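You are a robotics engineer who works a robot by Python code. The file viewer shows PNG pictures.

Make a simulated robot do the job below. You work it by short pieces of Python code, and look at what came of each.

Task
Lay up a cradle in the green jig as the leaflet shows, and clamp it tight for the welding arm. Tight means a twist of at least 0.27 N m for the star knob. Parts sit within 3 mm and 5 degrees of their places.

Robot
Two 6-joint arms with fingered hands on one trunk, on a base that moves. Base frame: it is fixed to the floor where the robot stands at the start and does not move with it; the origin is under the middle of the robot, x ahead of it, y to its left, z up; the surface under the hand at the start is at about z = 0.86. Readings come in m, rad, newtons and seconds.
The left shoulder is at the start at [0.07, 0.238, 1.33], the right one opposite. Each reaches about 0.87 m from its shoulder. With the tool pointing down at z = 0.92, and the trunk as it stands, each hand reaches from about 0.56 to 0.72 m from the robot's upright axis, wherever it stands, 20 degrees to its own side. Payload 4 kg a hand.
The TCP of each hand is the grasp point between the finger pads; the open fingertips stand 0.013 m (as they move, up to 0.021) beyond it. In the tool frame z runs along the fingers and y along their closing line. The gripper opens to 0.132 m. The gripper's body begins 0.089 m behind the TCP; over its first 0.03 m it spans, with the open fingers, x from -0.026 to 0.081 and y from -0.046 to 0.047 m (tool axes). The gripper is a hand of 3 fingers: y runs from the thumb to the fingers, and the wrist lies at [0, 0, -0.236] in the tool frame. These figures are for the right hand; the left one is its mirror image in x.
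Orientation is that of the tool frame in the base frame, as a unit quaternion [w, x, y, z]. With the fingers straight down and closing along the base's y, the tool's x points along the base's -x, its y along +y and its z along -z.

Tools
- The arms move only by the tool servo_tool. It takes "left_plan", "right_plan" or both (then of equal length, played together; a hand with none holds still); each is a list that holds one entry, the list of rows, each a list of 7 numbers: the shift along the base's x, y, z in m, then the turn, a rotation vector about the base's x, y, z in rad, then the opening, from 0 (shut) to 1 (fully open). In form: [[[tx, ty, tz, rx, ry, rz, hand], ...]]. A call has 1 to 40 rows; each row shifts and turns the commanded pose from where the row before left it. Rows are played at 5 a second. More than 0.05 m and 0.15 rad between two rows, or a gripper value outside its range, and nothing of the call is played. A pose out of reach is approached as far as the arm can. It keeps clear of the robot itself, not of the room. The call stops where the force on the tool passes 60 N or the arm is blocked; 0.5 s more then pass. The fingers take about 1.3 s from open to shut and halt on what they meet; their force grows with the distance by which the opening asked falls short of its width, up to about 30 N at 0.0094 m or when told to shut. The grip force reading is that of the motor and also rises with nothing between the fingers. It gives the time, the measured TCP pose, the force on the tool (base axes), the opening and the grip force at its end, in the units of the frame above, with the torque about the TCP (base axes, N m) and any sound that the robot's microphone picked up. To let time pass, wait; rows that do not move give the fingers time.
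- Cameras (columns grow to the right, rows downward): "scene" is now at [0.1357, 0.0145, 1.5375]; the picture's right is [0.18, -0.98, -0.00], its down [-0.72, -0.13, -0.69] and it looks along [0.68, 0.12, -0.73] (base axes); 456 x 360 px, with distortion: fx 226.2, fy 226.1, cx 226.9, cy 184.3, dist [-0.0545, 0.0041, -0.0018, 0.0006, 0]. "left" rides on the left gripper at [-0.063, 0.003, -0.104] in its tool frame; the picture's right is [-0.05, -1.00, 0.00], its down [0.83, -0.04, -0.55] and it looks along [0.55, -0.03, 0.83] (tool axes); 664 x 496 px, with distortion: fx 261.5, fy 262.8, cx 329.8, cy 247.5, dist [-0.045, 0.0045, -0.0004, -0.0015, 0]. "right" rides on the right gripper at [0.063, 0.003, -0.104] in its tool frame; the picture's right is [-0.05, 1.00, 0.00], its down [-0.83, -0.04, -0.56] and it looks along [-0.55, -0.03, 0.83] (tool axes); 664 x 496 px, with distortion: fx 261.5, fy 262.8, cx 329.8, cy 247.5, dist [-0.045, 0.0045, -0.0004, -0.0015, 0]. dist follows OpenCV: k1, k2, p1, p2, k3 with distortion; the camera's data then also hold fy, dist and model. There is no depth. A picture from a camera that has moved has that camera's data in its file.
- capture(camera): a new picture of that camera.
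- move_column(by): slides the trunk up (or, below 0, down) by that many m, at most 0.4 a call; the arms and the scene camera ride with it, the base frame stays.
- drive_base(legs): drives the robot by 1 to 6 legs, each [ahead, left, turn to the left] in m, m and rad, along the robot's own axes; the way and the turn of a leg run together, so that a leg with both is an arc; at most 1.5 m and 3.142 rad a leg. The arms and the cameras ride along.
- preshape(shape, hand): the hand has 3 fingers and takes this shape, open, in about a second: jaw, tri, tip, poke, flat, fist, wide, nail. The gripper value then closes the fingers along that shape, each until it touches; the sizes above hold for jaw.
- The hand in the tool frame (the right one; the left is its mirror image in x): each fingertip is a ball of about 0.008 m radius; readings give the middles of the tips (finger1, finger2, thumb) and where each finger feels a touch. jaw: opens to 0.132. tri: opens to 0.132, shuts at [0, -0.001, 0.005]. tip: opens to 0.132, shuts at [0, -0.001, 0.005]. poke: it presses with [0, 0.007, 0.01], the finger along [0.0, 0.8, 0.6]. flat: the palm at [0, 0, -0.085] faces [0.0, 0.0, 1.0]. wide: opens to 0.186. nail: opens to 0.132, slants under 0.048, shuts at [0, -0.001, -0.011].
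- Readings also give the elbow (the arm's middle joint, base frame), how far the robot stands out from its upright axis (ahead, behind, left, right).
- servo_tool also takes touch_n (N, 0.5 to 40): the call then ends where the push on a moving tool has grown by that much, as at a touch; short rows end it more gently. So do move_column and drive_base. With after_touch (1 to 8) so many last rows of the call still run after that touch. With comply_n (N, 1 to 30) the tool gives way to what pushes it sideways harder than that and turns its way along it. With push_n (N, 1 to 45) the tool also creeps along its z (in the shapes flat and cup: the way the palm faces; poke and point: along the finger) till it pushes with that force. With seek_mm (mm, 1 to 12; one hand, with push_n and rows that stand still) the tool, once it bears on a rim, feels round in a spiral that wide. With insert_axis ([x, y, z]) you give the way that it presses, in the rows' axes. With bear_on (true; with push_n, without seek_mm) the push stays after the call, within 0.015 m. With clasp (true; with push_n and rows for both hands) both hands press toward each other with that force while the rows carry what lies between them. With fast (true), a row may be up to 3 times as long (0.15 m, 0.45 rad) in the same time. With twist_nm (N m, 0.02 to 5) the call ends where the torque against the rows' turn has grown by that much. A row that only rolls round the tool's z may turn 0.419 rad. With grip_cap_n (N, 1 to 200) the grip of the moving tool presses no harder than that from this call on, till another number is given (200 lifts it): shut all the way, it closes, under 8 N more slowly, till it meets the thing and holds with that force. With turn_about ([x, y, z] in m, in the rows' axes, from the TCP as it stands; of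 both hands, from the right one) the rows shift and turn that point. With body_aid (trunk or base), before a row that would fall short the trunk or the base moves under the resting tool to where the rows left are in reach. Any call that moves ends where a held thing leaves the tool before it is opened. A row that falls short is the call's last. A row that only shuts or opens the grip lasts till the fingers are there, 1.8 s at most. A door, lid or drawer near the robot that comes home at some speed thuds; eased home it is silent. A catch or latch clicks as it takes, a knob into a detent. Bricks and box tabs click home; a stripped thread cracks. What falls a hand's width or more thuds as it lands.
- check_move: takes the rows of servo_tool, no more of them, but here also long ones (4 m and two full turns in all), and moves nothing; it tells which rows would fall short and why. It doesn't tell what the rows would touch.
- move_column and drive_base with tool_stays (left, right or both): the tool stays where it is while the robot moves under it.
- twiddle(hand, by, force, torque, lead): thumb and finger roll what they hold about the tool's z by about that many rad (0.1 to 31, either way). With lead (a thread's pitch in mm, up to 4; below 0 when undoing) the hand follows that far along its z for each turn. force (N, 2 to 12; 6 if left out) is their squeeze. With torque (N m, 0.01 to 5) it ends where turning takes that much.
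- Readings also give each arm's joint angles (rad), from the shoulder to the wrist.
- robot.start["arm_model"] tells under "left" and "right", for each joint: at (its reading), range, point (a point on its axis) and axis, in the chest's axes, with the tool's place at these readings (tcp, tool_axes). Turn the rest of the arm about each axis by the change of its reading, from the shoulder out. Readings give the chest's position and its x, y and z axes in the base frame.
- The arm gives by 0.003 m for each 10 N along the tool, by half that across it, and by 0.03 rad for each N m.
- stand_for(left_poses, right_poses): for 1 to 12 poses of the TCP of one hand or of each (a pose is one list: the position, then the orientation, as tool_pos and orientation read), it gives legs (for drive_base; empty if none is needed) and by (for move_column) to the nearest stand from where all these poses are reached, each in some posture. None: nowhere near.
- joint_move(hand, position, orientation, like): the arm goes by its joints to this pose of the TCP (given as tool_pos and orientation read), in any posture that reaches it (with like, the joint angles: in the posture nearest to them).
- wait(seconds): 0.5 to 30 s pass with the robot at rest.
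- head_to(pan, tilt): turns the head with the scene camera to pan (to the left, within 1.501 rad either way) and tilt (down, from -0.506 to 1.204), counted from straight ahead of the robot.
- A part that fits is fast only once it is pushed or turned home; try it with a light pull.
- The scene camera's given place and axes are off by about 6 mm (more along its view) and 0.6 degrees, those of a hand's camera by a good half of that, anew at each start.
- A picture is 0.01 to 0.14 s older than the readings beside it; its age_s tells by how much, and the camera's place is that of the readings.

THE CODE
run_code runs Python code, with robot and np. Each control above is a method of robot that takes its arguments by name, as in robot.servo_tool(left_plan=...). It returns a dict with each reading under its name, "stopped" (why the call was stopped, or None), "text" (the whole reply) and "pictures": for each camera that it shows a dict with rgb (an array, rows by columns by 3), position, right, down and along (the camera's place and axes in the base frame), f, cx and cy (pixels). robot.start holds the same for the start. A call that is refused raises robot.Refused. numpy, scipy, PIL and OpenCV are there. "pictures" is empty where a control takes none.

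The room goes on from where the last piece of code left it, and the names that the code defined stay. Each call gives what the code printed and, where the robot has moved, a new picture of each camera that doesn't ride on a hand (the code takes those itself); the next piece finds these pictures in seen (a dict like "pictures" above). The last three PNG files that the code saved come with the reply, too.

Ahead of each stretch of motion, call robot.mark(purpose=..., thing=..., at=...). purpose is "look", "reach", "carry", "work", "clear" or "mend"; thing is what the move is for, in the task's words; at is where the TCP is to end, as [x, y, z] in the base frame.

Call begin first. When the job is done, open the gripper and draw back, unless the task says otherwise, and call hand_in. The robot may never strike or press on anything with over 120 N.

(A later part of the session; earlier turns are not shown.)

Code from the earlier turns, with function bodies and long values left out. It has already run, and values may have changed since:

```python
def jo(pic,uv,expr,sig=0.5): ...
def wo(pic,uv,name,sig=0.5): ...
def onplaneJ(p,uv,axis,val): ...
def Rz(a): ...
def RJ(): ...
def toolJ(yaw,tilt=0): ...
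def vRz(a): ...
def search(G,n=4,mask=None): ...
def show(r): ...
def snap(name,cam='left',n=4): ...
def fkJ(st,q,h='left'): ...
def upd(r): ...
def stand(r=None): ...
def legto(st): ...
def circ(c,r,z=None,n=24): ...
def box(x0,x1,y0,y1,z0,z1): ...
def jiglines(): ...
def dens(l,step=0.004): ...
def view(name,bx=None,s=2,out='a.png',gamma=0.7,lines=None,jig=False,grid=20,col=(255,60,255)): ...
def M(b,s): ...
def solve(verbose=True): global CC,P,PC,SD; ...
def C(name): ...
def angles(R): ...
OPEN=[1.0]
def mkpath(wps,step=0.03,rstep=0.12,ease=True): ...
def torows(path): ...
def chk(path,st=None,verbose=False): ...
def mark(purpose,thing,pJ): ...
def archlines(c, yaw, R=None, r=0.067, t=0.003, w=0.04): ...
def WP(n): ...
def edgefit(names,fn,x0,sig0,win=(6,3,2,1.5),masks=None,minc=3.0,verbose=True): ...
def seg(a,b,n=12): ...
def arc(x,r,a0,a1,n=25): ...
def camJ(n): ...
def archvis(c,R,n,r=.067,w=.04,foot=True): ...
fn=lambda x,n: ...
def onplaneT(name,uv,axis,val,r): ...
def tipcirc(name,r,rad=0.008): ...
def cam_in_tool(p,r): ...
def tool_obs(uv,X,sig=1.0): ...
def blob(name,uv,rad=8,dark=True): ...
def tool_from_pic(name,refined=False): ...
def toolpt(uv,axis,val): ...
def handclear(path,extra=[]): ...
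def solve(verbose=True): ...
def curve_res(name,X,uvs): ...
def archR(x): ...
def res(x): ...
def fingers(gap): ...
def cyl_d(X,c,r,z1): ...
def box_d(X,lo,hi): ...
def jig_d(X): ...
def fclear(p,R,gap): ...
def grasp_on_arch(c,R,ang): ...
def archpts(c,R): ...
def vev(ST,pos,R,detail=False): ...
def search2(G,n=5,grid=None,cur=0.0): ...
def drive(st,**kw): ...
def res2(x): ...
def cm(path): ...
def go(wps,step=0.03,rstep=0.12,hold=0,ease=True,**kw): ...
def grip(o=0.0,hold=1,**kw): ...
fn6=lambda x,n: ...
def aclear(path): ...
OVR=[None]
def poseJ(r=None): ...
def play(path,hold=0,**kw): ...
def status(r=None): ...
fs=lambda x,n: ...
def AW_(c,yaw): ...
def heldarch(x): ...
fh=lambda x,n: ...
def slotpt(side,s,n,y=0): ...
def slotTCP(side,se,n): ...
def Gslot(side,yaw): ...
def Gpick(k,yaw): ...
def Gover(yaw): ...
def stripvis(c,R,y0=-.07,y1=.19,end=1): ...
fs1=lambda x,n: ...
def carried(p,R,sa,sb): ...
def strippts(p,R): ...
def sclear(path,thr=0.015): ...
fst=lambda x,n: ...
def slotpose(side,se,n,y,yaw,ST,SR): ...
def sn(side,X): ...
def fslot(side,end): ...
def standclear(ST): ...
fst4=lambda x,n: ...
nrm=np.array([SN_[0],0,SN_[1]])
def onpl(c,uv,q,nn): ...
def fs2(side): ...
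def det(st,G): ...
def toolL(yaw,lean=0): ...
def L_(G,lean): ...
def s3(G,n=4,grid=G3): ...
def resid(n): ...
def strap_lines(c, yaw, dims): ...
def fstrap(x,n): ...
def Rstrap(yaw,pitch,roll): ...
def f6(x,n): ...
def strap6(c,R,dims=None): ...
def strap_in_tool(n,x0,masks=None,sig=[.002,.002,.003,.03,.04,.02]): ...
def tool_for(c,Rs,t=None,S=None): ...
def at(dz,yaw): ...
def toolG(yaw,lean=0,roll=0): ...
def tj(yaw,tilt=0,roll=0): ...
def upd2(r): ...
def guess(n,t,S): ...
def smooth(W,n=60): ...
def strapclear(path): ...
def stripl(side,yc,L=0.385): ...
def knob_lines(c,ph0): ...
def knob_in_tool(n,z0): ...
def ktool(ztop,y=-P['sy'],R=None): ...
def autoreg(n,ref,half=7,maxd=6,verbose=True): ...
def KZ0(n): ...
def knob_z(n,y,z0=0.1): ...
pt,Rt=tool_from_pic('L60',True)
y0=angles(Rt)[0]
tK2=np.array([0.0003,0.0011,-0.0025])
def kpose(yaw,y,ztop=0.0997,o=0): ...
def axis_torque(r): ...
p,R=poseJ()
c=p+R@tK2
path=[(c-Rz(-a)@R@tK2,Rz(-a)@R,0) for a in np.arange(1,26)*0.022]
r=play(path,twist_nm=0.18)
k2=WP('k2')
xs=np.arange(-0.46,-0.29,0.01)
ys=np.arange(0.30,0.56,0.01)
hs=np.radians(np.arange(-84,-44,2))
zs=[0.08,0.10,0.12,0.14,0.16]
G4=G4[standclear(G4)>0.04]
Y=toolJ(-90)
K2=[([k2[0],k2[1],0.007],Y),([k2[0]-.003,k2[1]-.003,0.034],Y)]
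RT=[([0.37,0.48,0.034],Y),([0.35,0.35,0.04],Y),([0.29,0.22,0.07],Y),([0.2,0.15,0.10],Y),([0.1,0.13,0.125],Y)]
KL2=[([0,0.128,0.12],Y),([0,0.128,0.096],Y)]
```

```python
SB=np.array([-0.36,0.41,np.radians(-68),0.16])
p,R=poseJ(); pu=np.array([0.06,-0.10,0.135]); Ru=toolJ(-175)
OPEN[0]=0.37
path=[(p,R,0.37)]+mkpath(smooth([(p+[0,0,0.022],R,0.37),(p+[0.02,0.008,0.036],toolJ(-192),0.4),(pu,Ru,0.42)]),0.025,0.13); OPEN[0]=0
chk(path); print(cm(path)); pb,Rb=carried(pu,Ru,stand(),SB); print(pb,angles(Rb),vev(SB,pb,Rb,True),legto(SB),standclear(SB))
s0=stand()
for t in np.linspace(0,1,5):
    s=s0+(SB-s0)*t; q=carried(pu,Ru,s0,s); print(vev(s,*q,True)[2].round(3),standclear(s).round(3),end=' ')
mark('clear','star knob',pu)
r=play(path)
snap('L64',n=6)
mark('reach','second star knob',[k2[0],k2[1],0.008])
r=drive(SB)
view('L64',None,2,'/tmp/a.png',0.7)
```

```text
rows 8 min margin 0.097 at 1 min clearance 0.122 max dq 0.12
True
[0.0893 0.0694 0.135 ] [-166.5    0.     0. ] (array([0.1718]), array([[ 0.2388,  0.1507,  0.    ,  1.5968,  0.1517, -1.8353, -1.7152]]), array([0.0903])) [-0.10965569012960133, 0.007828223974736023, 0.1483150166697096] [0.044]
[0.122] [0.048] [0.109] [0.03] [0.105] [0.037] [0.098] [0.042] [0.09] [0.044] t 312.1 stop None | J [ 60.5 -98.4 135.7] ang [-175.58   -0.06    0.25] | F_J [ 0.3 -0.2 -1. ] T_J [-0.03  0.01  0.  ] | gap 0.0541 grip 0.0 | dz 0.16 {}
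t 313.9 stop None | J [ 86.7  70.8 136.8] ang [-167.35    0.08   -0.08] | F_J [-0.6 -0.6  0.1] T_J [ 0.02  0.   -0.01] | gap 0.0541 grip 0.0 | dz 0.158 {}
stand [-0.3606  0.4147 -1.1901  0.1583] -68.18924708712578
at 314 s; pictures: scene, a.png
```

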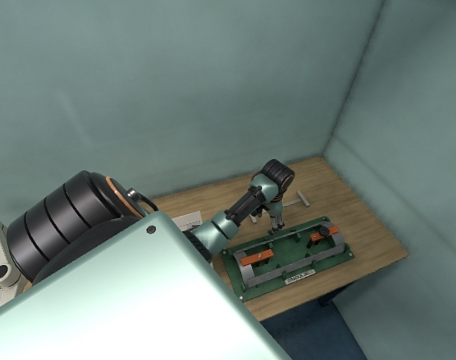

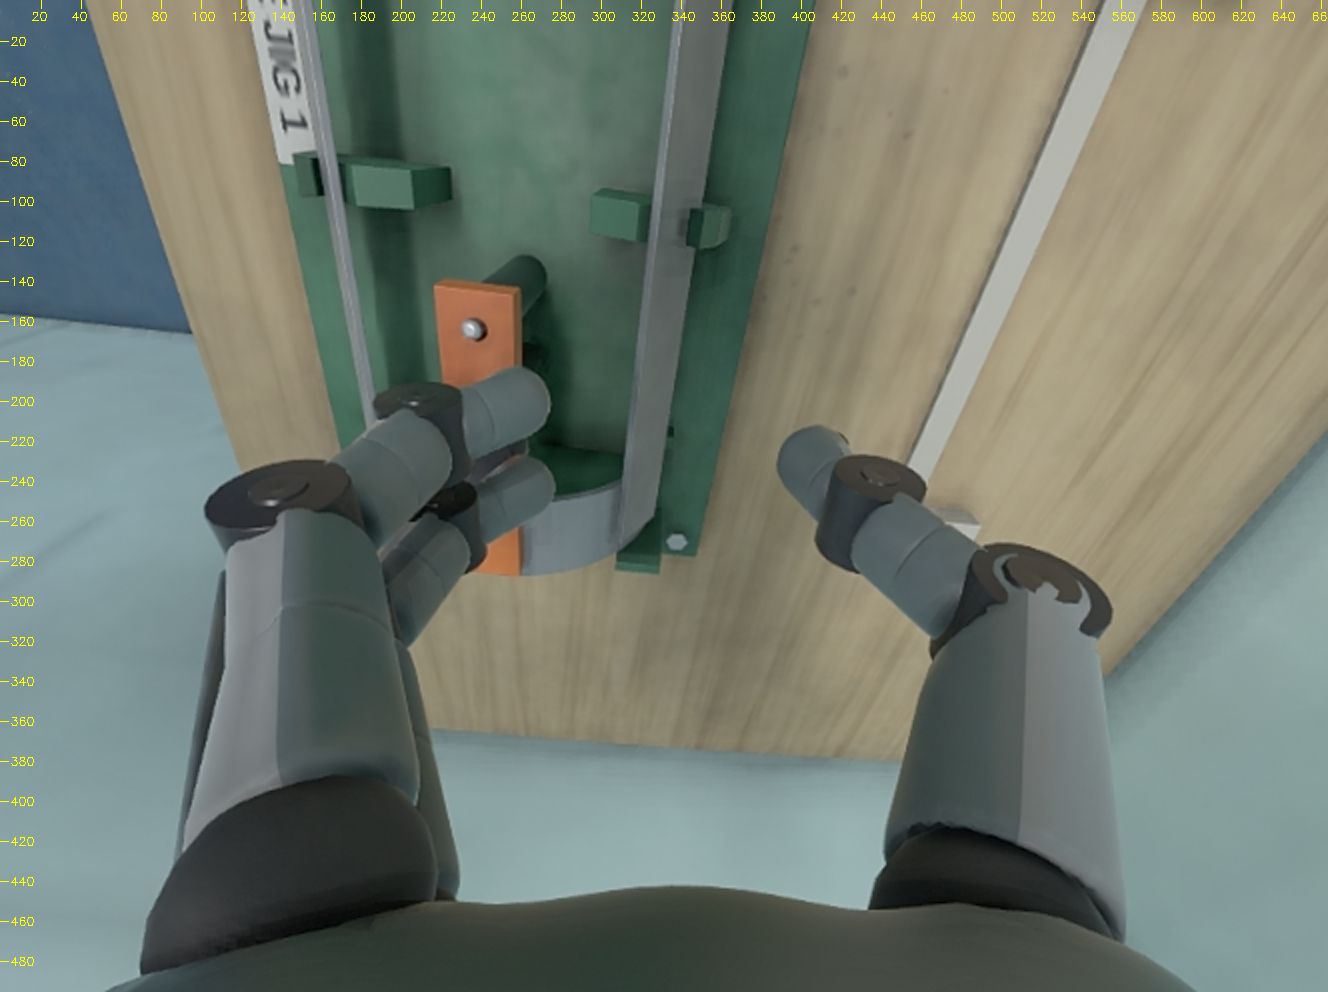

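```python
pp=np.array([k2[0]-0.004,k2[1]-0.004,0.048])
W=[(np.array([0.19,0.13,0.118]),toolJ(-148),0.42),(np.array([0.29,0.23,0.085]),toolJ(-128),0.42),(np.array([0.35,0.36,0.058]),toolJ(-110),0.42),(np.array([0.372,0.49,0.05]),toolJ(-97),0.42),(pp,toolJ(-90),0.42)]
path=mkpath(smooth(W),0.04,0.13); chk(path,verbose=True); handclear(path)
if cm(path):
    mark('reach','second star knob',pp)
    r=play(path)
snap('L65',n=6); view('L65',None,2,'/tmp/a.png',0.8,lines=[circ(k2,.0045)]); view('L65',(275,135,395,255),8,'/tmp/b.png',0.55)
```

```text
[0.101 0.077 0.135] 0.18 0.08 [ 0.24  0.19  0.    1.59  0.19 -1.83 -1.68]
[0.128 0.091 0.131] 0.21 0.061 [ 0.23  0.28  0.    1.57  0.28 -1.8  -1.6 ]
[0.162 0.11  0.124] 0.18 0.045 [ 0.22  0.38  0.    1.53  0.37 -1.75 -1.51]
[0.193 0.132 0.117] 0.16 0.04 [ 0.19  0.47  0.    1.49  0.47 -1.69 -1.42]
[0.223 0.156 0.109] 0.16 0.041 [ 0.17  0.56  0.    1.44  0.55 -1.63 -1.36]
[0.25  0.182 0.1  ] 0.19 0.047 [ 0.13  0.64  0.    1.39  0.63 -1.55 -1.31]
[0.275 0.21  0.091] 0.22 0.056 [ 0.09  0.71  0.    1.33  0.71 -1.48 -1.26]
[0.297 0.241 0.082] 0.26 0.066 [ 0.04  0.78  0.    1.28  0.79 -1.41 -1.22]
[0.316 0.274 0.074] 0.3 0.075 [-0.01  0.84 -0.    1.23  0.87 -1.33 -1.19]
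[0.332 0.309 0.066] 0.34 0.085 [-0.07  0.9  -0.    1.18  0.96 -1.26 -1.17]
[0.346 0.345 0.06 ] 0.32 0.094 [-0.15  0.95 -0.    1.13  1.06 -1.19 -1.15]
[0.355 0.382 0.056] 0.26 0.104 [-0.24  1.01 -0.    1.1   1.16 -1.11 -1.13]
[0.363 0.42  0.053] 0.21 0.114 [-0.33  1.06 -0.    1.06  1.28 -1.03 -1.14]
[0.368 0.459 0.051] 0.17 0.122 [-0.43  1.1  -0.    1.02  1.41 -0.97 -1.16]
[0.373 0.498 0.05 ] 0.14 0.127 [-0.51  1.13 -0.    0.96  1.53 -0.91 -1.21]
[0.376 0.536 0.049] 0.13 0.129 [-0.57  1.14 -0.    0.89  1.65 -0.87 -1.28]
[0.379 0.567 0.048] 0.14 0.129 [-0.59  1.13 -0.    0.81  1.74 -0.86 -1.36]
[0.379 0.583 0.048] 0.15 0.128 [-0.6   1.12 -0.    0.77  1.78 -0.87 -1.4 ]
rows 18 min margin 0.135 at 15 min clearance 0.04 max dq 0.13
hand-leaflet clearance 0.074 at 4
t 318.4 stop None | J [379.4 579.2  46.2] ang [-90.39   0.03   0.23] | F_J [ 0.5 -0.  -0.2] T_J [-0.02  0.04  0.01] | gap 0.0544 grip 0.3 | dz 0.16 {}
at 318 s; pictures: scene, a.png, b.png
```

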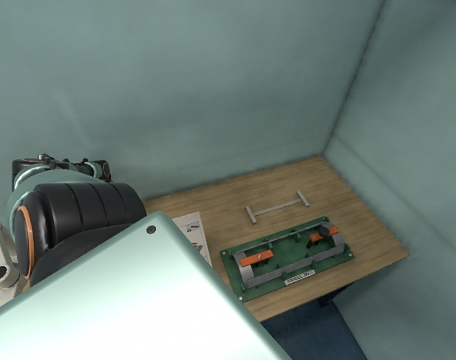

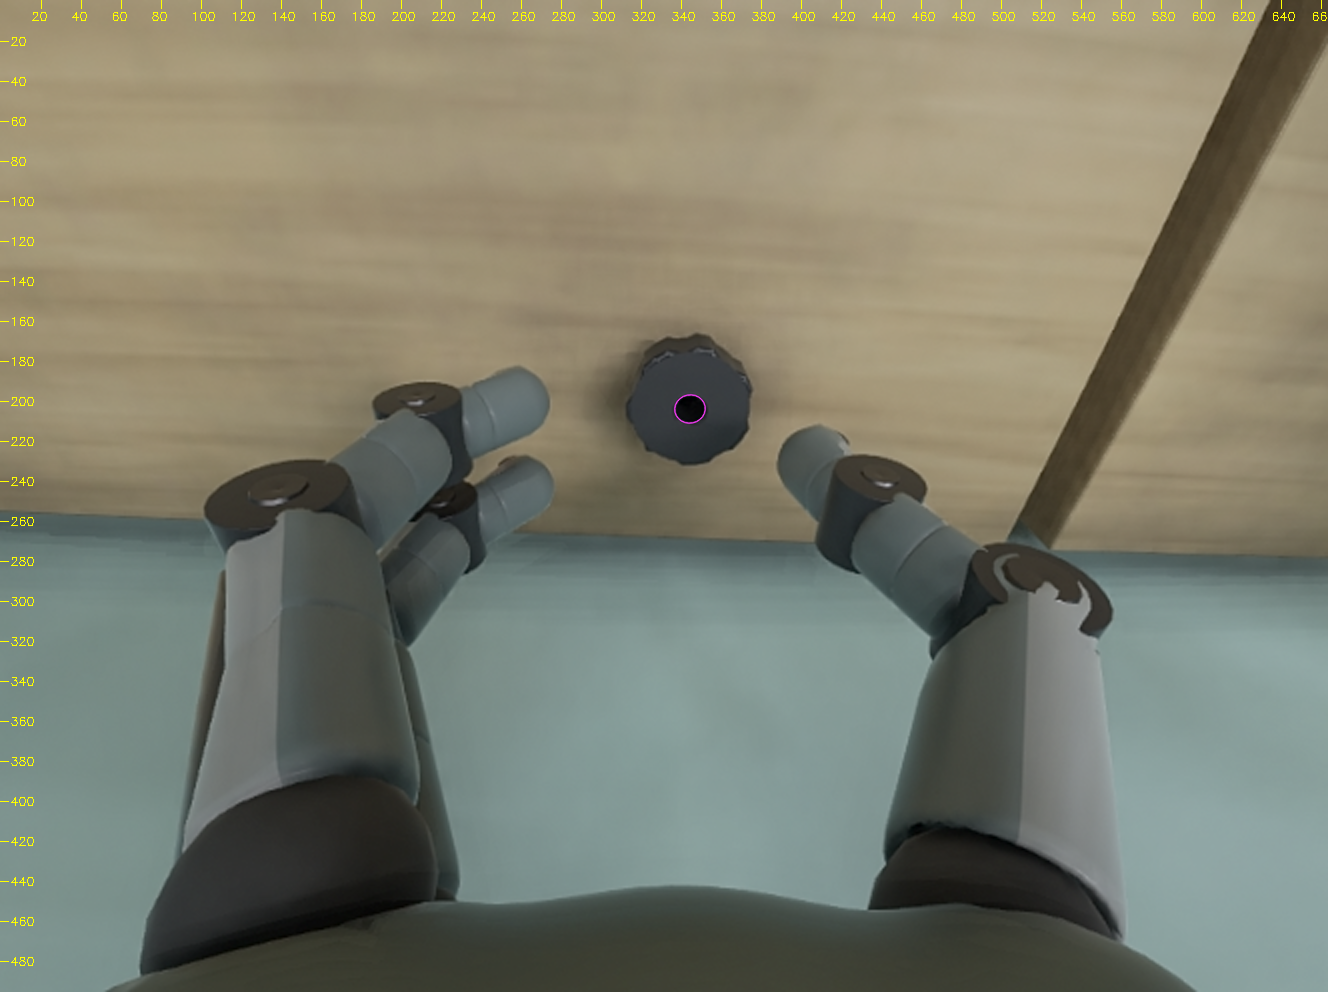

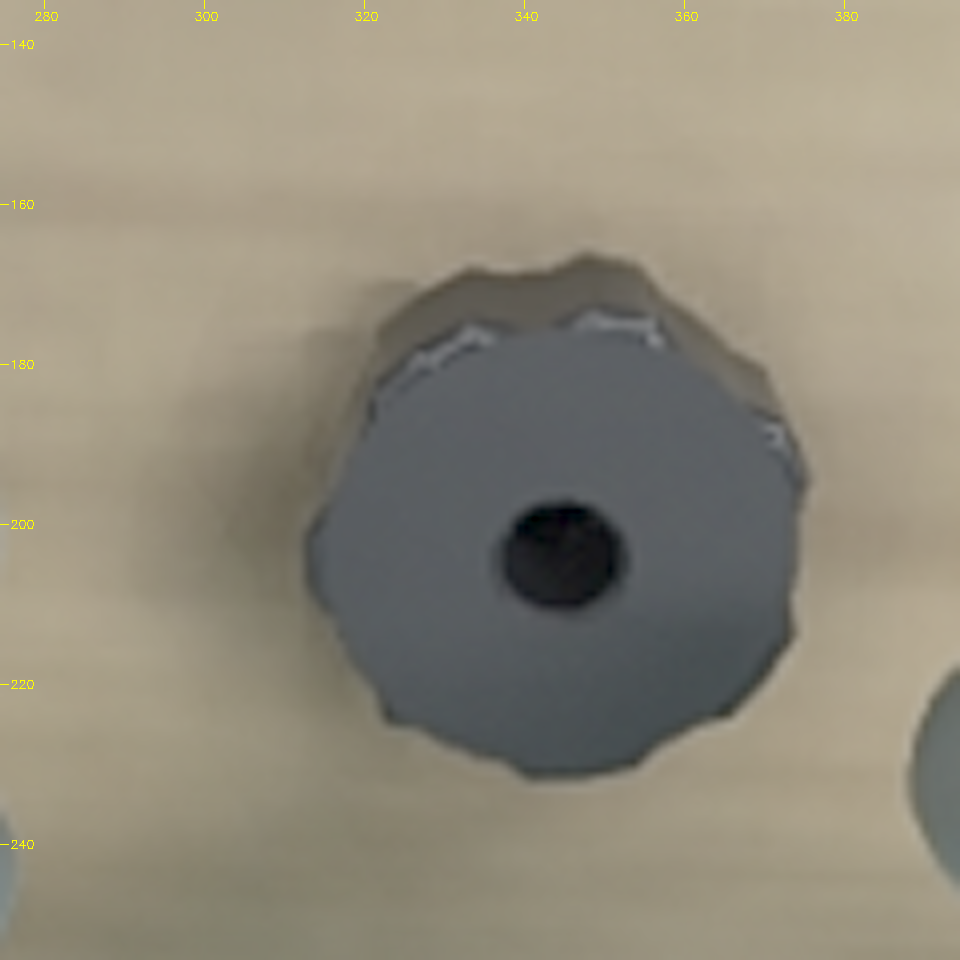

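```python
n='L65'; m=M((275,135),8); wo(n,m(563,555),'k2',0.3); solve(False); resid(n); k2=WP('k2'); print(k2)
for q in [(305,555),(590,253),(640,266),(525,779),(632,770)]:
    X=onplaneJ(C(n),m(*q),2,k2[2])-k2; print(round(np.degrees(np.arctan2(X[1],X[0]))),end=' ')
pt,Rt=tool_from_pic(n,True); pr0=poseJ()[0]
Rk=toolJ(-91); pk=np.array([k2[0],k2[1],0.0078])-Rk@np.array([0.0003,0.001,0])
mark('reach','second star knob',pk)
r=upd2(robot.move_column(by=-0.02))
snap('L66',n=4); x=edgefit(['L66'],lambda x,n:[circ([x[0],x[1],k2[2]],0.00455,n=36)],k2[:2],[.003,.003],win=(6,3,1.5),minc=1.0)
p66,R66=tool_from_pic('L66'); p66=p66+np.r_[k2[:2]-x,0]; print(np.round(p66*1000,1),np.round((pt+[0,0,-.02])*1000,1))
OVR[0]=(p66,R66)
path=mkpath([(pk+[0,0,0.0145],Rk,0.38),(pk,Rk,0.36)],0.009,0.12); chk(path)
if cm(path):
    r=play(path+[(pk,Rk,0.0)],hold=2,grip_cap_n=14); print(r['left_fingertips'])
snap('L67',n=6); view('L67',(220,140,460,320),5,'/tmp/b.png',0.55); knob_in_tool('L67',-0.002)
```

```text
[('k2', [-0.0, 0.0])]
L65 [380.9 578.6  47.5] [-90.31  -0.     0.21]
[0.3835 0.5871 0.01  ]
-87 180 171 -4 21 t 319.4 stop None | J [380.4 579.8  26.3] ang [-90.28   0.03   0.23] | F_J [-0.8 -0.3  0. ] T_J [-0.01  0.02 -0.02] | gap 0.0544 grip 0.1 | dz 0.141 {}
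fit [0.3845 0.5867] ± [0.0001 0.0001] n [37] med res px 0.21
[379.7 578.6  27.9] [380.9 578.6  27.5]
rows 5 min margin 0.122 at 4 min clearance 0.091 max dq 0.06
t 322.3 stop None | J [383.1 590.2   7.2] ang [-90.87  -0.1    0.13] | F_J [ 0.1 -0.  -0.1] T_J [0.01 0.03 0.  ] | gap 0.0314 grip 13.8 | dz 0.141 {'left_touch': [[-0.0085, 0.018, 0.0049], [0.0091, 0.0175, 0.0046], [0.0012, -0.0161, 0.0034]]}
[[-0.0126, 0.0227, 0.0047], [0.0119, 0.0233, 0.0052], [0.0006, -0.0227, 0.0027]]
hole px [328.8  234.79] area 291.0 tool [ 0.89  1.62 -2.  ]
at 322 s; pictures: scene, b.png
```

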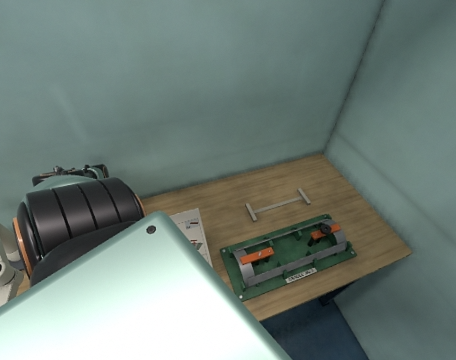

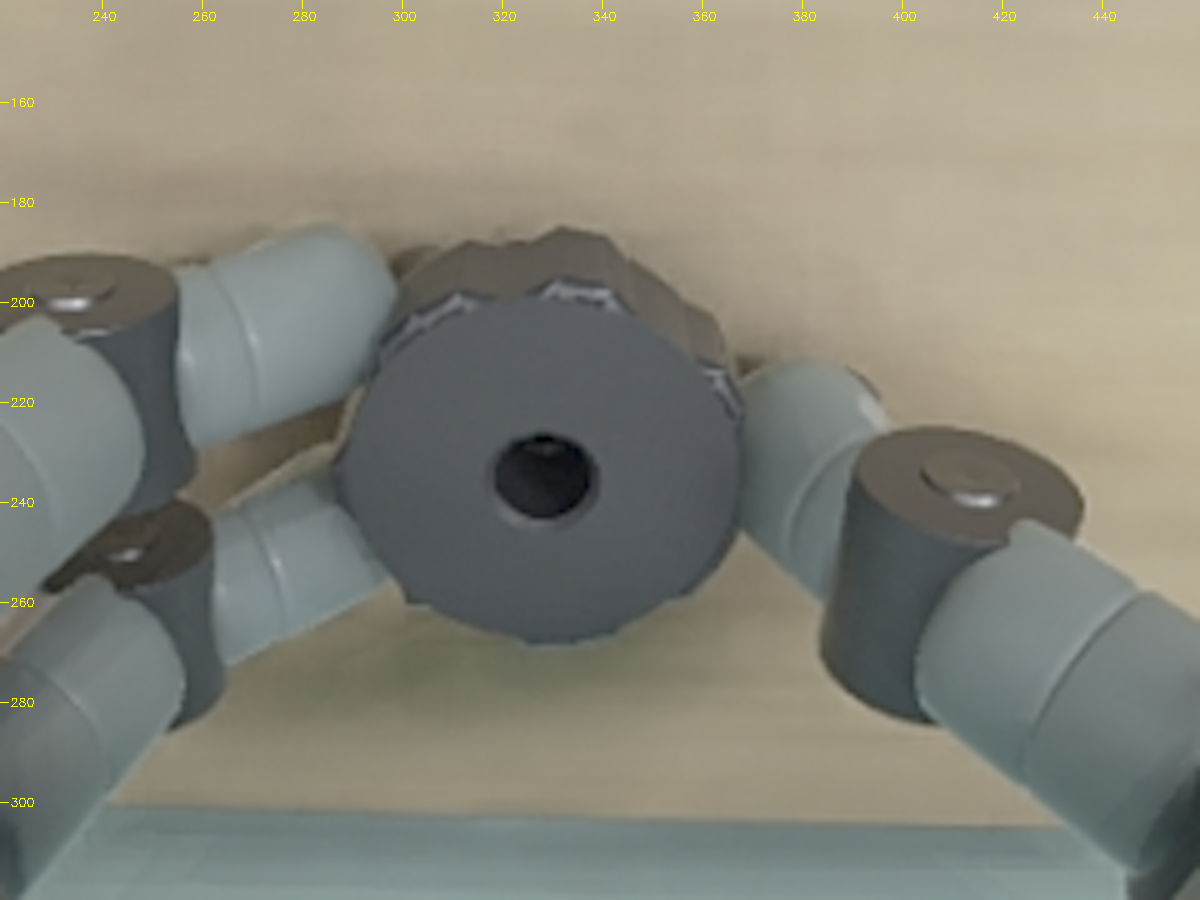

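```python
m=M((220,140),5)
for z0 in (-0.0045,-0.003,-0.0015):
    Q=np.array([toolpt(m(*q),2,z0) for q in [(333,470),(408,602),(525,642),(615,636),(688,594),(742,523),(748,410),(605,283),(560,279),(458,294)]]); cc=toolpt(m(544,477),2,z0); print(z0,np.round(cc*1000,2),np.round(np.hypot(*(Q-cc)[:,:2].T)*1000,1),np.hypot(*(Q-cc)[:,:2].T).mean())
tK=np.array([0.0003,0.0016,-0.003])
Rh=toolJ(-91); ph=np.array([0,P['sy'],0.1215])-Rh@tK
mark('carry','second star knob',ph)
r=upd2(robot.move_column(by=0.018))
W=[(np.array([0.372,0.50,0.042]),Rh,0),(np.array([0.35,0.36,0.058]),Rh,0),(np.array([0.29,0.23,0.088]),Rh,0),(np.array([0.19,0.145,0.124]),Rh,0),(np.array([0.09,0.128,0.132]),Rh,0),(np.array([0.03,0.129,0.126]),Rh,0),(ph,Rh,0)]
path=mkpath(smooth(W),0.04,0.13); chk(path); handclear(path); det(stand(),[(ph,Rh),(ph-[0,0,.022],Rh)])
if cm(path):
    r=play(path); print(r['left_fingertips'],r['left_joint angles'])
snap('L68',n=6); view('L68',None,2,'/tmp/a.png',0.7,jig=True); knob_in_tool('L68',-0.003)
```

```text
-0.0045 [-0.5   1.87 -4.5 ] [18.9 19.1 18.9 19.3 18.9 18.9 19.1 19.2 18.9 18.9] 0.019003463864332024
-0.003 [ 0.4   1.82 -3.  ] [19.2 19.4 19.1 19.6 19.2 19.2 19.3 19.5 19.2 19.2] 0.019286755170592317
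-0.0015 [ 1.31  1.78 -1.5 ] [19.5 19.7 19.4 19.9 19.5 19.4 19.6 19.8 19.5 19.5] 0.019570046476852603
t 323.3 stop None | J [383.4 589.1  24.3] ang [-90.87  -0.11   0.02] | F_J [ 0.2 -0.5  0.5] T_J [ 0.03  0.02 -0.01] | gap 0.0309 grip 13.8 | dz 0.157 {'left_touch': [[-0.0086, 0.0182, 0.0052], [0.0087, 0.0178, 0.0044], [-0.0004, -0.0157, 0.0039]]}
rows 20 min margin 0.089 at 19 min clearance 0.042 max dq 0.16
hand-leaflet clearance 0.09 at 16
   [-0.     0.13   0.118] m [0.09] q [-0.04 -0.04 -0.    1.9  -0.04 -1.86 -0.41] d [0.14]
   [-0.     0.13   0.096] m [0.09] q [-0.05 -0.04 -0.    1.84 -0.04 -1.79 -0.41] d [0.133]
t 328.5 stop None | J [ -0.6 129.8 118. ] ang [-90.75  -0.03  -0.23] | F_J [-1.2 -0.9  0.4] T_J [0.   0.01 0.  ] | gap 0.0308 grip 13.7 | dz 0.158 {'left_touch': [[-0.0094, 0.0193, 0.0053], [0.0094, 0.0178, 0.0044], [0.0007, -0.0166, 0.0044]]}
[[-0.0126, 0.0227, 0.0047], [0.0119, 0.0233, 0.0052], [0.0006, -0.0227, 0.0027]] [-0.052, -0.037, 0.0, 1.915, -0.035, -1.859, -0.407]
hole px [328.25 234.81] area 326.0 tool [ 0.3  1.9 -3. ]
at 329 s; pictures: scene, a.png
```

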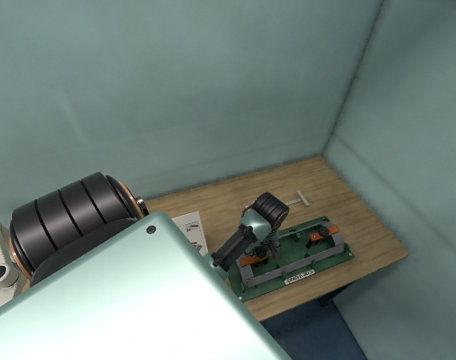

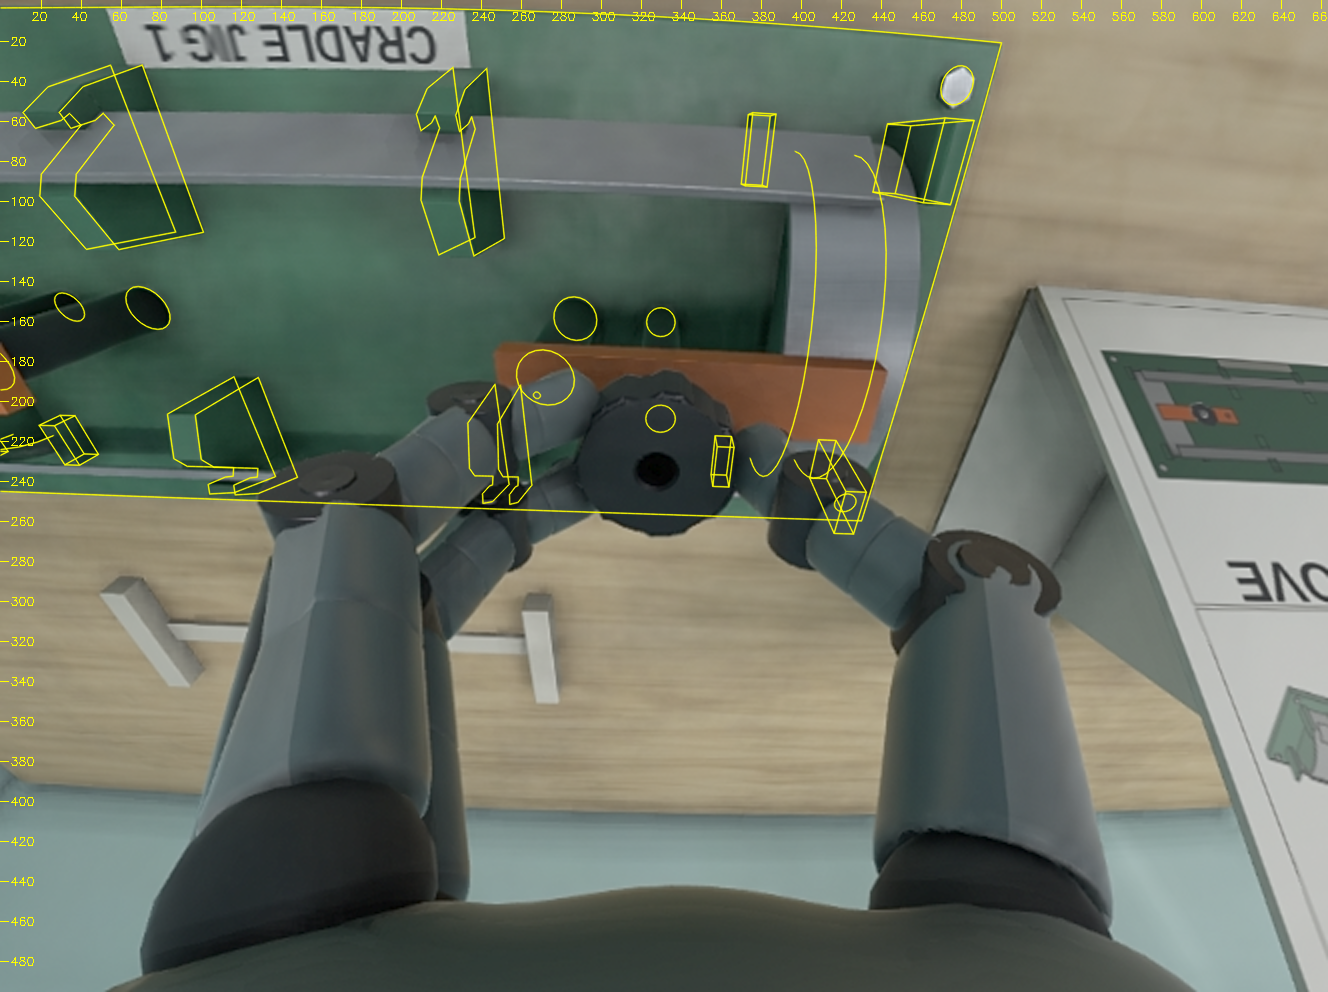

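```python
view('L68',(365,10,515,115),8,'/tmp/a.png',0.55)
view('L68',(195,25,305,195),7,'/tmp/b.png',0.5)
view('L68',(0,25,160,250),5,'/tmp/c.png',0.5)
```

```text
at 329 s; pictures: a.png, b.png, c.png
```

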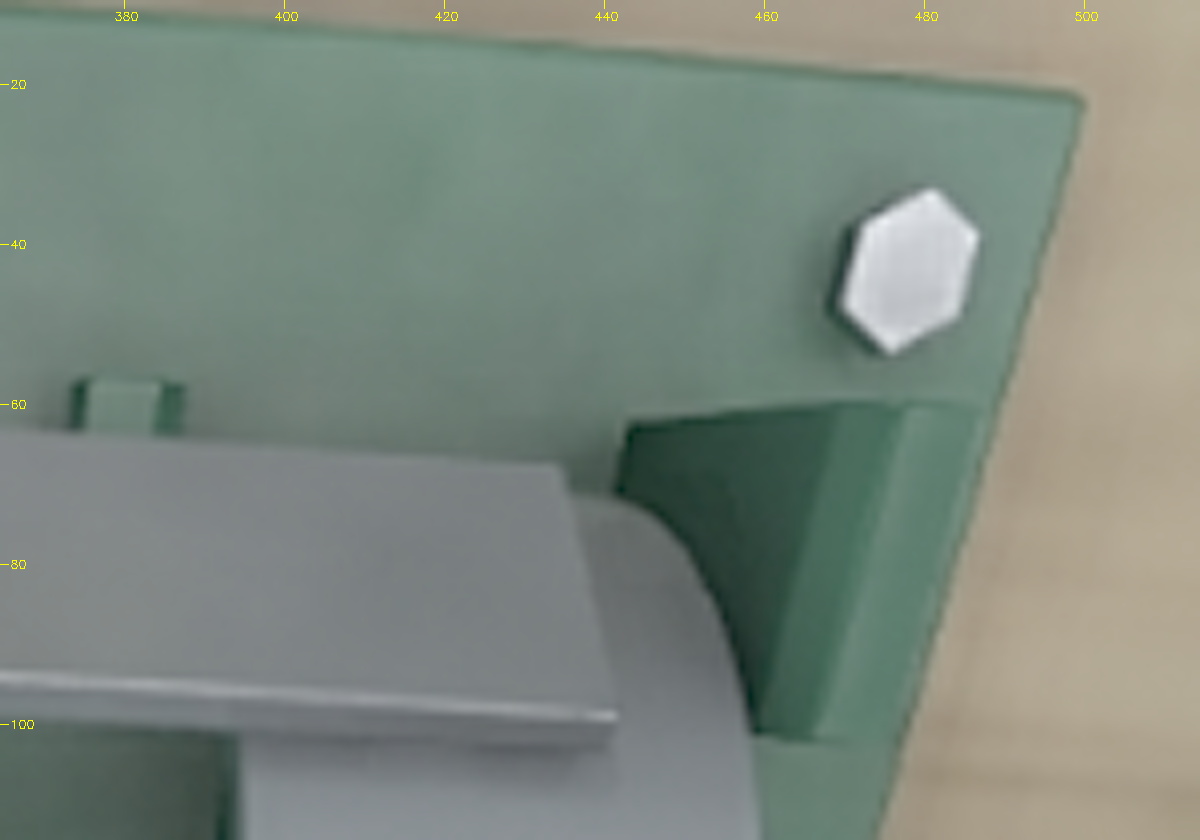

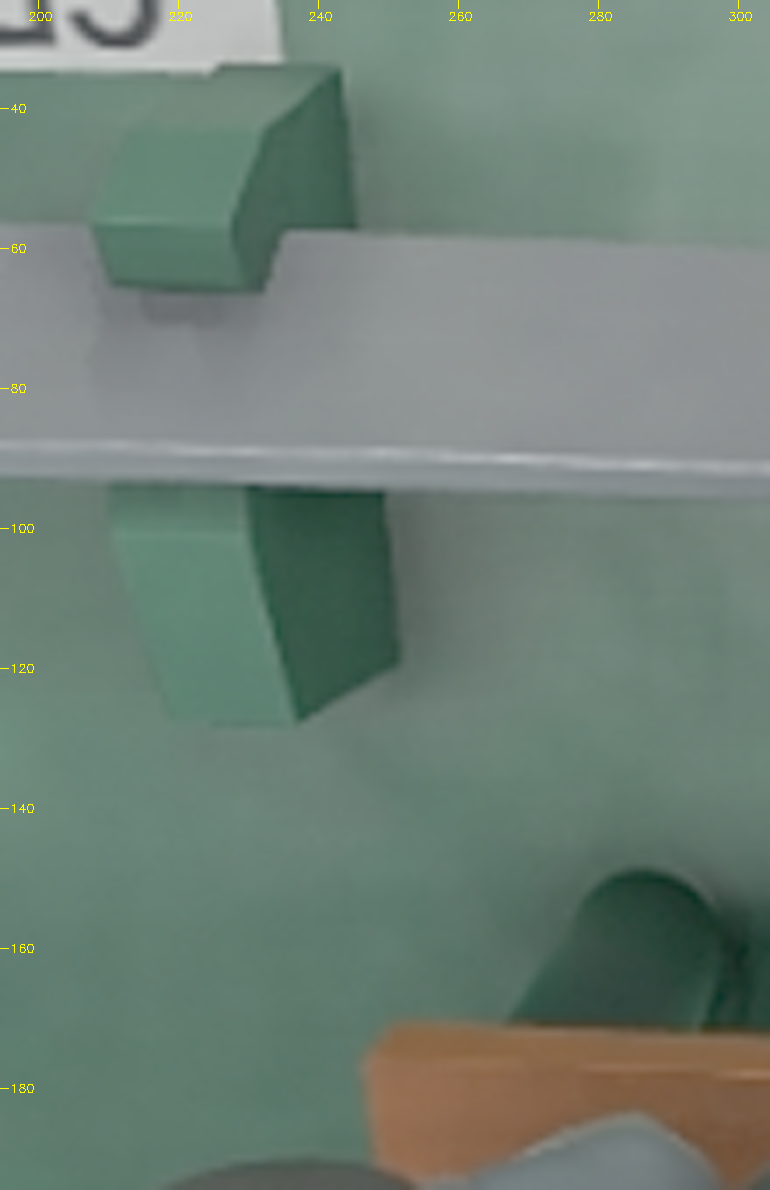

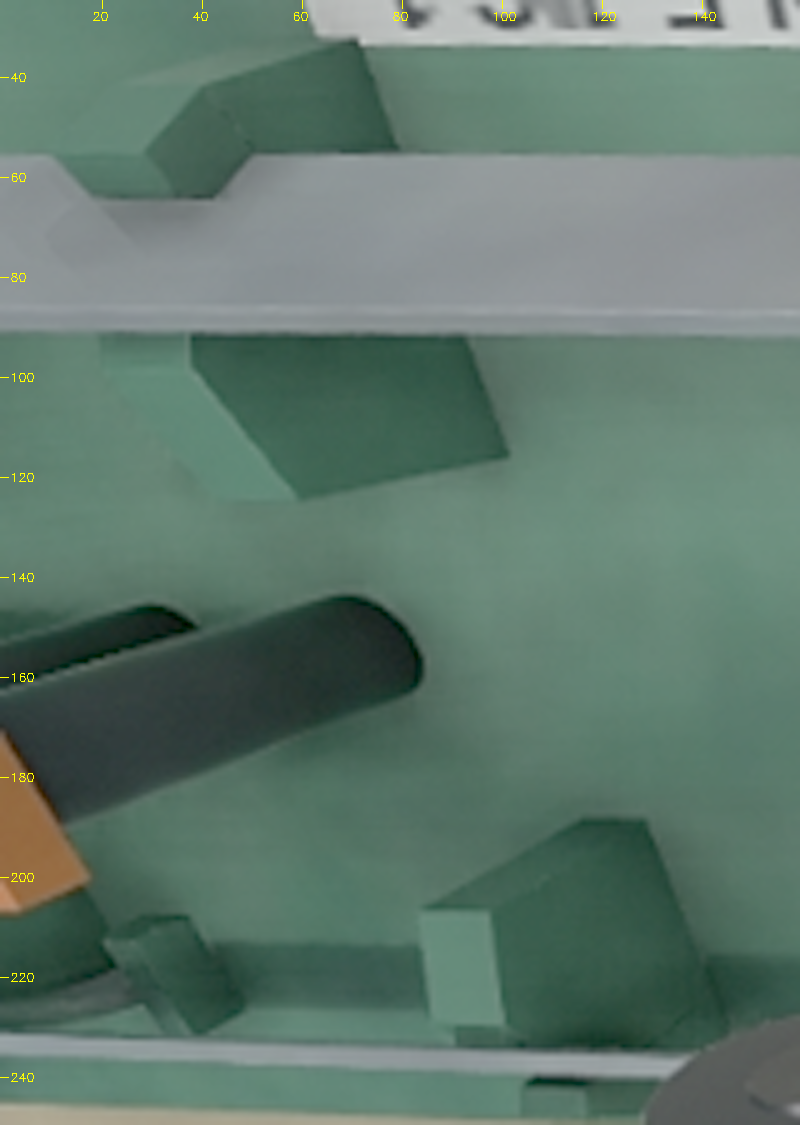

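```python
n='L68'; m=M((365,10),8)
jo(n,m(1087,93),'-px,py,0',0.8); jo(n,m(911,271),'-bx,by,bz',0.5); jo(n,m(626,425),'-x1,o0,0',0.7); jo(n,m(73,380),'-x1,i0,0',0.7)
e3,e4=m(561,465),m(617,714)
m=M((195,25),7)
jo(n,m(342,65),'-qx1,qy+qt,0',0.6); jo(n,m(220,62),'-qx1,qy-qt,0',0.8); jo(n,m(402,663),'-qx0,qy+qt,0',0.6); jo(n,m(298,724),'-qx0,qy+qt,qz0',0.6); jo(n,m(168,719),'-qx0,qy-qt,qz0',0.8); jo(n,m(249,534),'-qx2,qy+qt,qz2',0.7); jo(n,m(110,531),'-qx2,qy-qt,qz2',0.8)
jo(n,m(230,224),'-mx,qy+qt,mz',0.7); jo(n,m(92,222),'-mx,qy-qt,mz',0.7)
m=M((0,25),5)
jo(n,m(359,37),'-qx1,-qy+qt,0',0.7); jo(n,m(511,456),'-qx0,-qy+qt,0',0.7); jo(n,m(300,499),'-qx0,-qy+qt,qz0',0.7); jo(n,m(645,820),'qx0,-qy+qt,0',0.7); jo(n,m(490,910),'qx0,-qy+qt,qz0',0.7); jo(n,m(420,909),'qx0,-qy-qt,qz0',0.7); jo(n,m(503,1025),'qx2,-qy+qt,qz2',0.7)
solve(False); resid(n)
print('near strip left end',[np.round(onpl(C(n),uv,slotpt(-1,0,0.0038),nrm*[-1,1,1])*1000,1) for uv in (e3,e4)])
tK=np.array([-0.0002,0.0019,-0.0041]); pt,Rt=tool_from_pic(n,True)
print('knob top',np.round((pt+Rt@tK)*1000,2),'bottom',np.round((pt+Rt@(tK+[0,0,.022]))*1000,2),'stud',P['sy'],P['sz'])
xs_=edgefit([n],f6,[0,P['sy'],0.0775,np.pi/2,0,0],[.001,.001,.001,.02,.01,.01],win=(3,2,1.5),masks={n:[(255,183,400,260)]}); print(np.degrees(xs_[3:]))
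```

```text
[('-px,py,0', [0.0, 0.6]), ('-bx,by,bz', [-0.2, -0.3]), ('-x1,o0,0', [0.5, -0.5]), ('-x1,i0,0', [0.2, 0.4]), ('-qx1,qy+qt,0', [-0.0, 0.3]), ('-qx1,qy-qt,0', [0.5, 0.2]), ('-qx0,qy+qt,0', [0.1, -0.2]), ('-qx0,qy+qt,qz0', [-0.3, -0.1]), ('-qx0,qy-qt,qz0', [0.7, 0.1]), ('-qx2,qy+qt,qz2', [-0.5, -0.3]), ('-qx2,qy-qt,qz2', [0.2, -0.4]), ('-mx,qy+qt,mz', [-0.1, 0.2]), ('-mx,qy-qt,mz', [-0.2, 0.0]), ('-qx1,-qy+qt,0', [-0.1, 0.2]), ('-qx0,-qy+qt,0', [-0.1, 0.0]), ('-qx0,-qy+qt,qz0', [-0.2, 0.1]), ('qx0,-qy+qt,0', [0.4, -0.3]), ('qx0,-qy+qt,qz0', [-0.1, 0.4]), ('qx0,-qy-qt,qz0', [-0.0, 0.2]), ('qx2,-qy+qt,qz2', [0.2, -0.2])]
L68 [ -0.4 128.6 118.3] [-90.8   -0.13  -0.17]
near strip left end [array([-69.2, 192.5,  23. ]), array([-53.1, 191.6,  49.2])]
knob top [ -0.6  126.71 122.36] bottom [ -0.64 126.65 100.36] stud 0.12796619130093925 0.09349314308879135
fit [ 0.0006  0.1277  0.0776  1.5655 -0.003  -0.0084] ± [0.0001 0.0002 0.0003 0.0039 0.0096 0.0116] n [59] med res px 0.17
[89.6985 -0.1724 -0.4794]
at 329 s; pictures: none, as the robot has not moved
```

```python
OVR[0]=(pt,Rt); Rv=toolJ(angles(Rt)[0])
path=[ktool(z,P['sy']) for z in (0.1205,0.118,0.116,0.1145,0.1125,0.110,0.1075,0.106,0.1045,0.103,0.1015,0.100)]
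print(cm(path)); mark('carry','second star knob',ktool(0.105,P['sy'])[0])
r=play(path,touch_n=2.5)
snap('L69',n=6); view('L69',(140,20,520,320),3,'/tmp/a.png',0.6); knob_in_tool('L69',-0.0041)
autoreg('L69','L68',verbose=False); print(np.round(tool_from_pic('L69',True)[0]*1000,1)); knob_z('L69',P['sy'],0.105)
```

```text
True
t 330.2 stop stopped in row 6 (left hand): the force on the tool changed by as much as was asked; the commanded pose now lies on the row's line, as far along as the tool got | J [ -0.  130.4 110.2] ang [-90.75   0.06  -0.36] | F_J [ 0.2 -3.1 -0.6] T_J [ 0.   -0.02  0.  ] | gap 0.0302 grip 14.0 | dz 0.158 {'left_touch': [[-0.0089, 0.0174, 0.0036], [0.009, 0.0175, 0.0048], [0.0, -0.0168, 0.0042]]}
hole px [329.25 234.97] area 327.0 tool [-0.3   1.47 -4.1 ]
[  0.6 129.8 110.8]
L69 uv [325.62 224.92] knob top [ -0.   126.97 105.18]
at 330 s; pictures: scene, a.png
```

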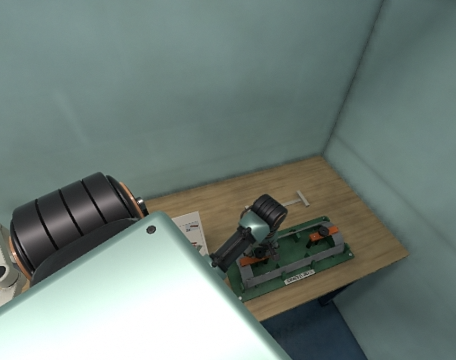

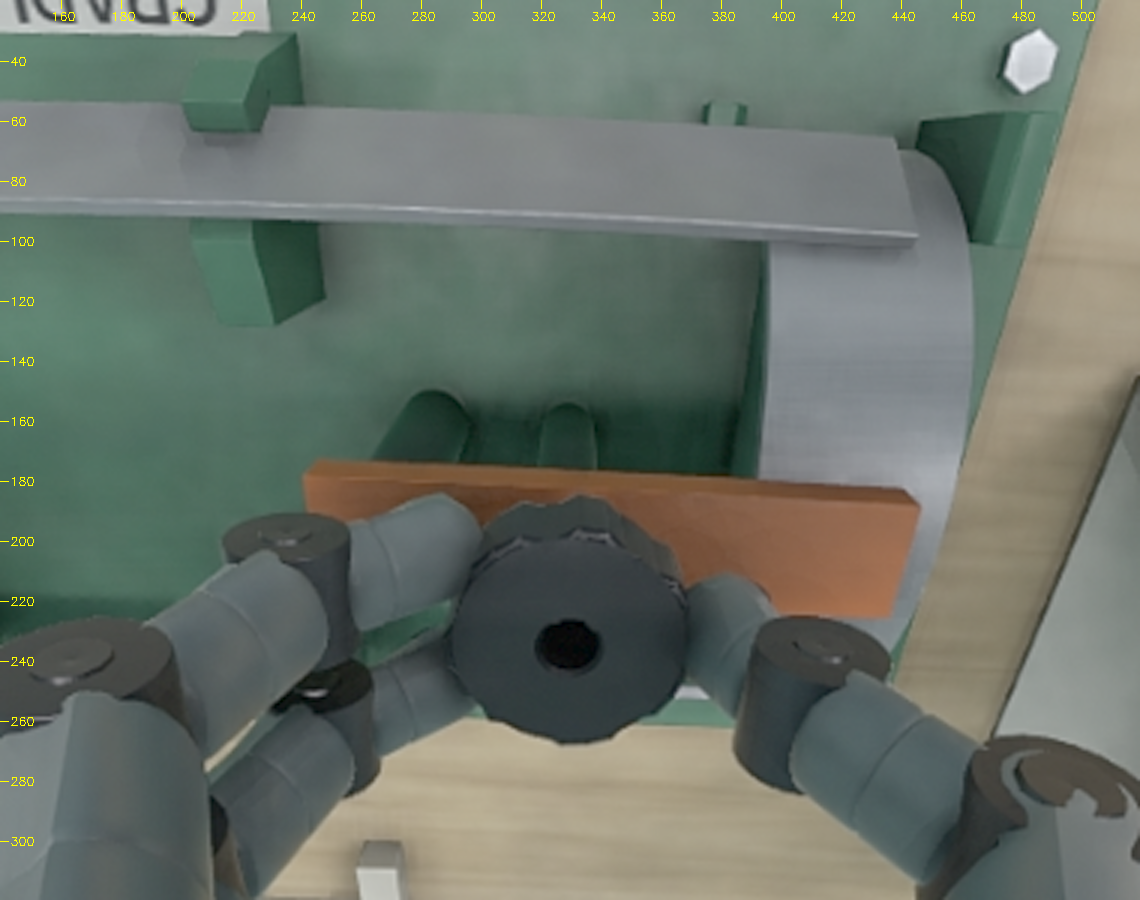

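```python
p,R=poseJ(); d=np.array([-0.0002,-0.001,0])
path=[(p+d+[0,0,0.0003],R,0)]+[(p+d+[0,0,-z],R,0) for z in (0.001,0.0025,0.0045,0.007,0.009,0.0105,0.012,0.0135)]
r=play(path,touch_n=4)
snap('L70',n=6); view('L70',(140,20,520,320),3,'/tmp/a.png',0.6); knob_in_tool('L70',-0.0041)
autoreg('L70','L68',verbose=False); pt,Rt=tool_from_pic('L70',True); print(np.round(pt*1000,1),np.round((pt+Rt@tK)*1000,1))
```

```text
t 332.5 stop stopped in row 9 (left hand): the force on the tool changed by as much as was asked; the commanded pose now lies on the row's line, as far along as the tool got | J [ -0.2 131.1 101.7] ang [-90.63   0.13   0.1 ] | F_J [ 0.8 -2.6  0. ] T_J [ 0.02 -0.02  0.04] | gap 0.0303 grip 14.1 | dz 0.158 {'left_touch': [[-0.0094, 0.0177, 0.0035], [0.0091, 0.0179, 0.0055], [0.0, -0.0159, 0.0048]]}
hole px [328.72 235.43] area 309.0 tool [-0.05  1.7  -4.1 ]
[  0.5 129.4 101.3] [  0.3 127.5 105.4]
at 333 s; pictures: scene, a.png
```

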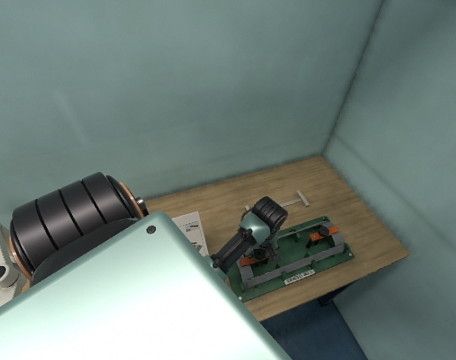

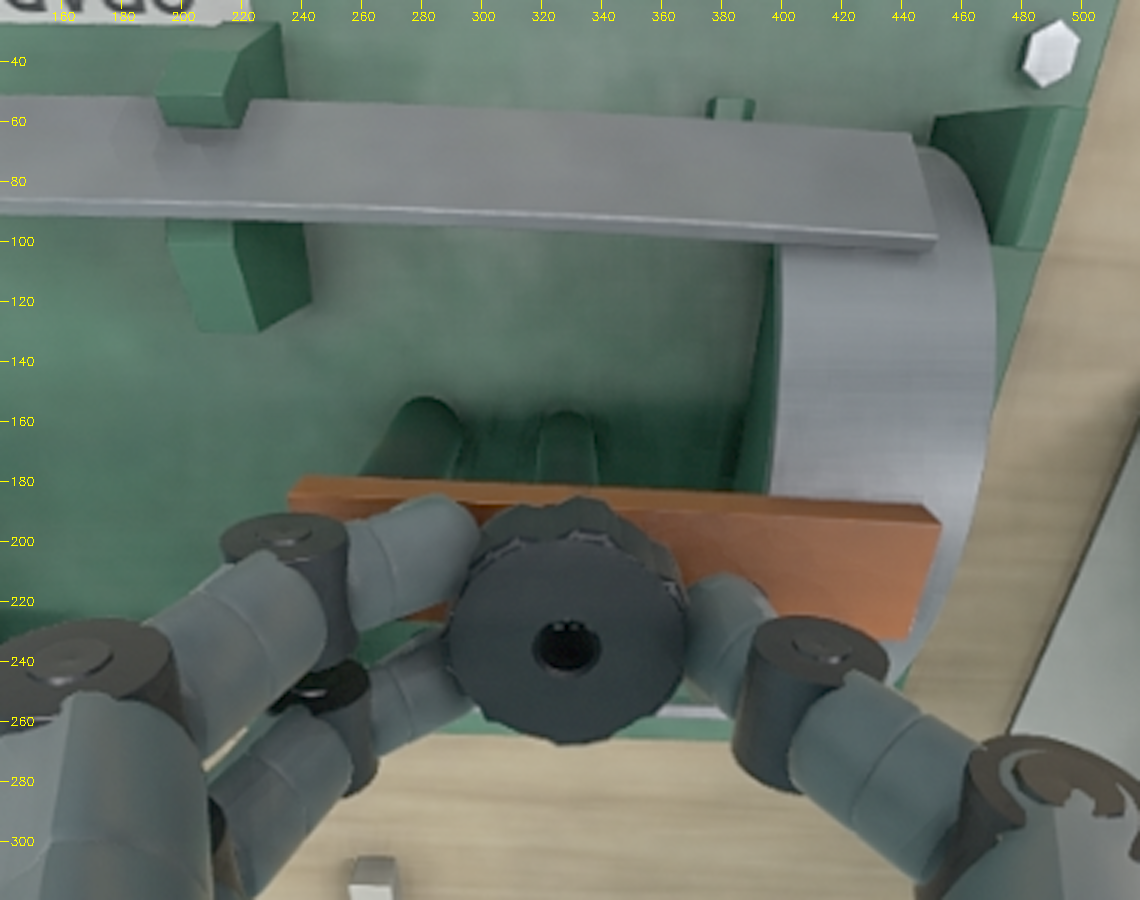

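```python
p,R=poseJ()
mark('work','second star knob',p+[0,0,-0.0055])
r=robot.twiddle(hand='left',by=31,force=7,torque=0.25,lead=1.25)
upd2(r); print(r['text'][-200:]); print(r['left_fingertips'],r['left_joint angles'])
snap('L71',n=6); view('L71',None,2,'/tmp/a.png',0.6,jig=True)
```

```text
t 392.0 stop None | J [ -1.  127.2  96.1] ang [148.79  -0.32  -0.12] | F_J [-0.3  0.4 -0.3] T_J [ 0.02 -0.01 -0.01] | gap 0.0397 grip 0.1 | dz 0.157 {'fingers rolled': 17.802, 'strokes': 7}
9]
chest position: [-0.0699, 0.2023, 1.4863]
chest axes: [[0.6167, -0.7872, -0.0018], [0.7872, 0.6167, 0.0007], [0.0006, -0.0018, 1.0]]
head pan, tilt: [0.852, 0.848]
fingers rolled: 17.802
strokes: 7
[[-0.0124, 0.0289, 0.0057], [0.0114, 0.0296, 0.006], [-0.0001, -0.0303, 0.0041]] [-0.054, -0.03, 0.0, 1.85, -0.023, -1.794, -2.501]
at 392 s; pictures: scene, a.png
```

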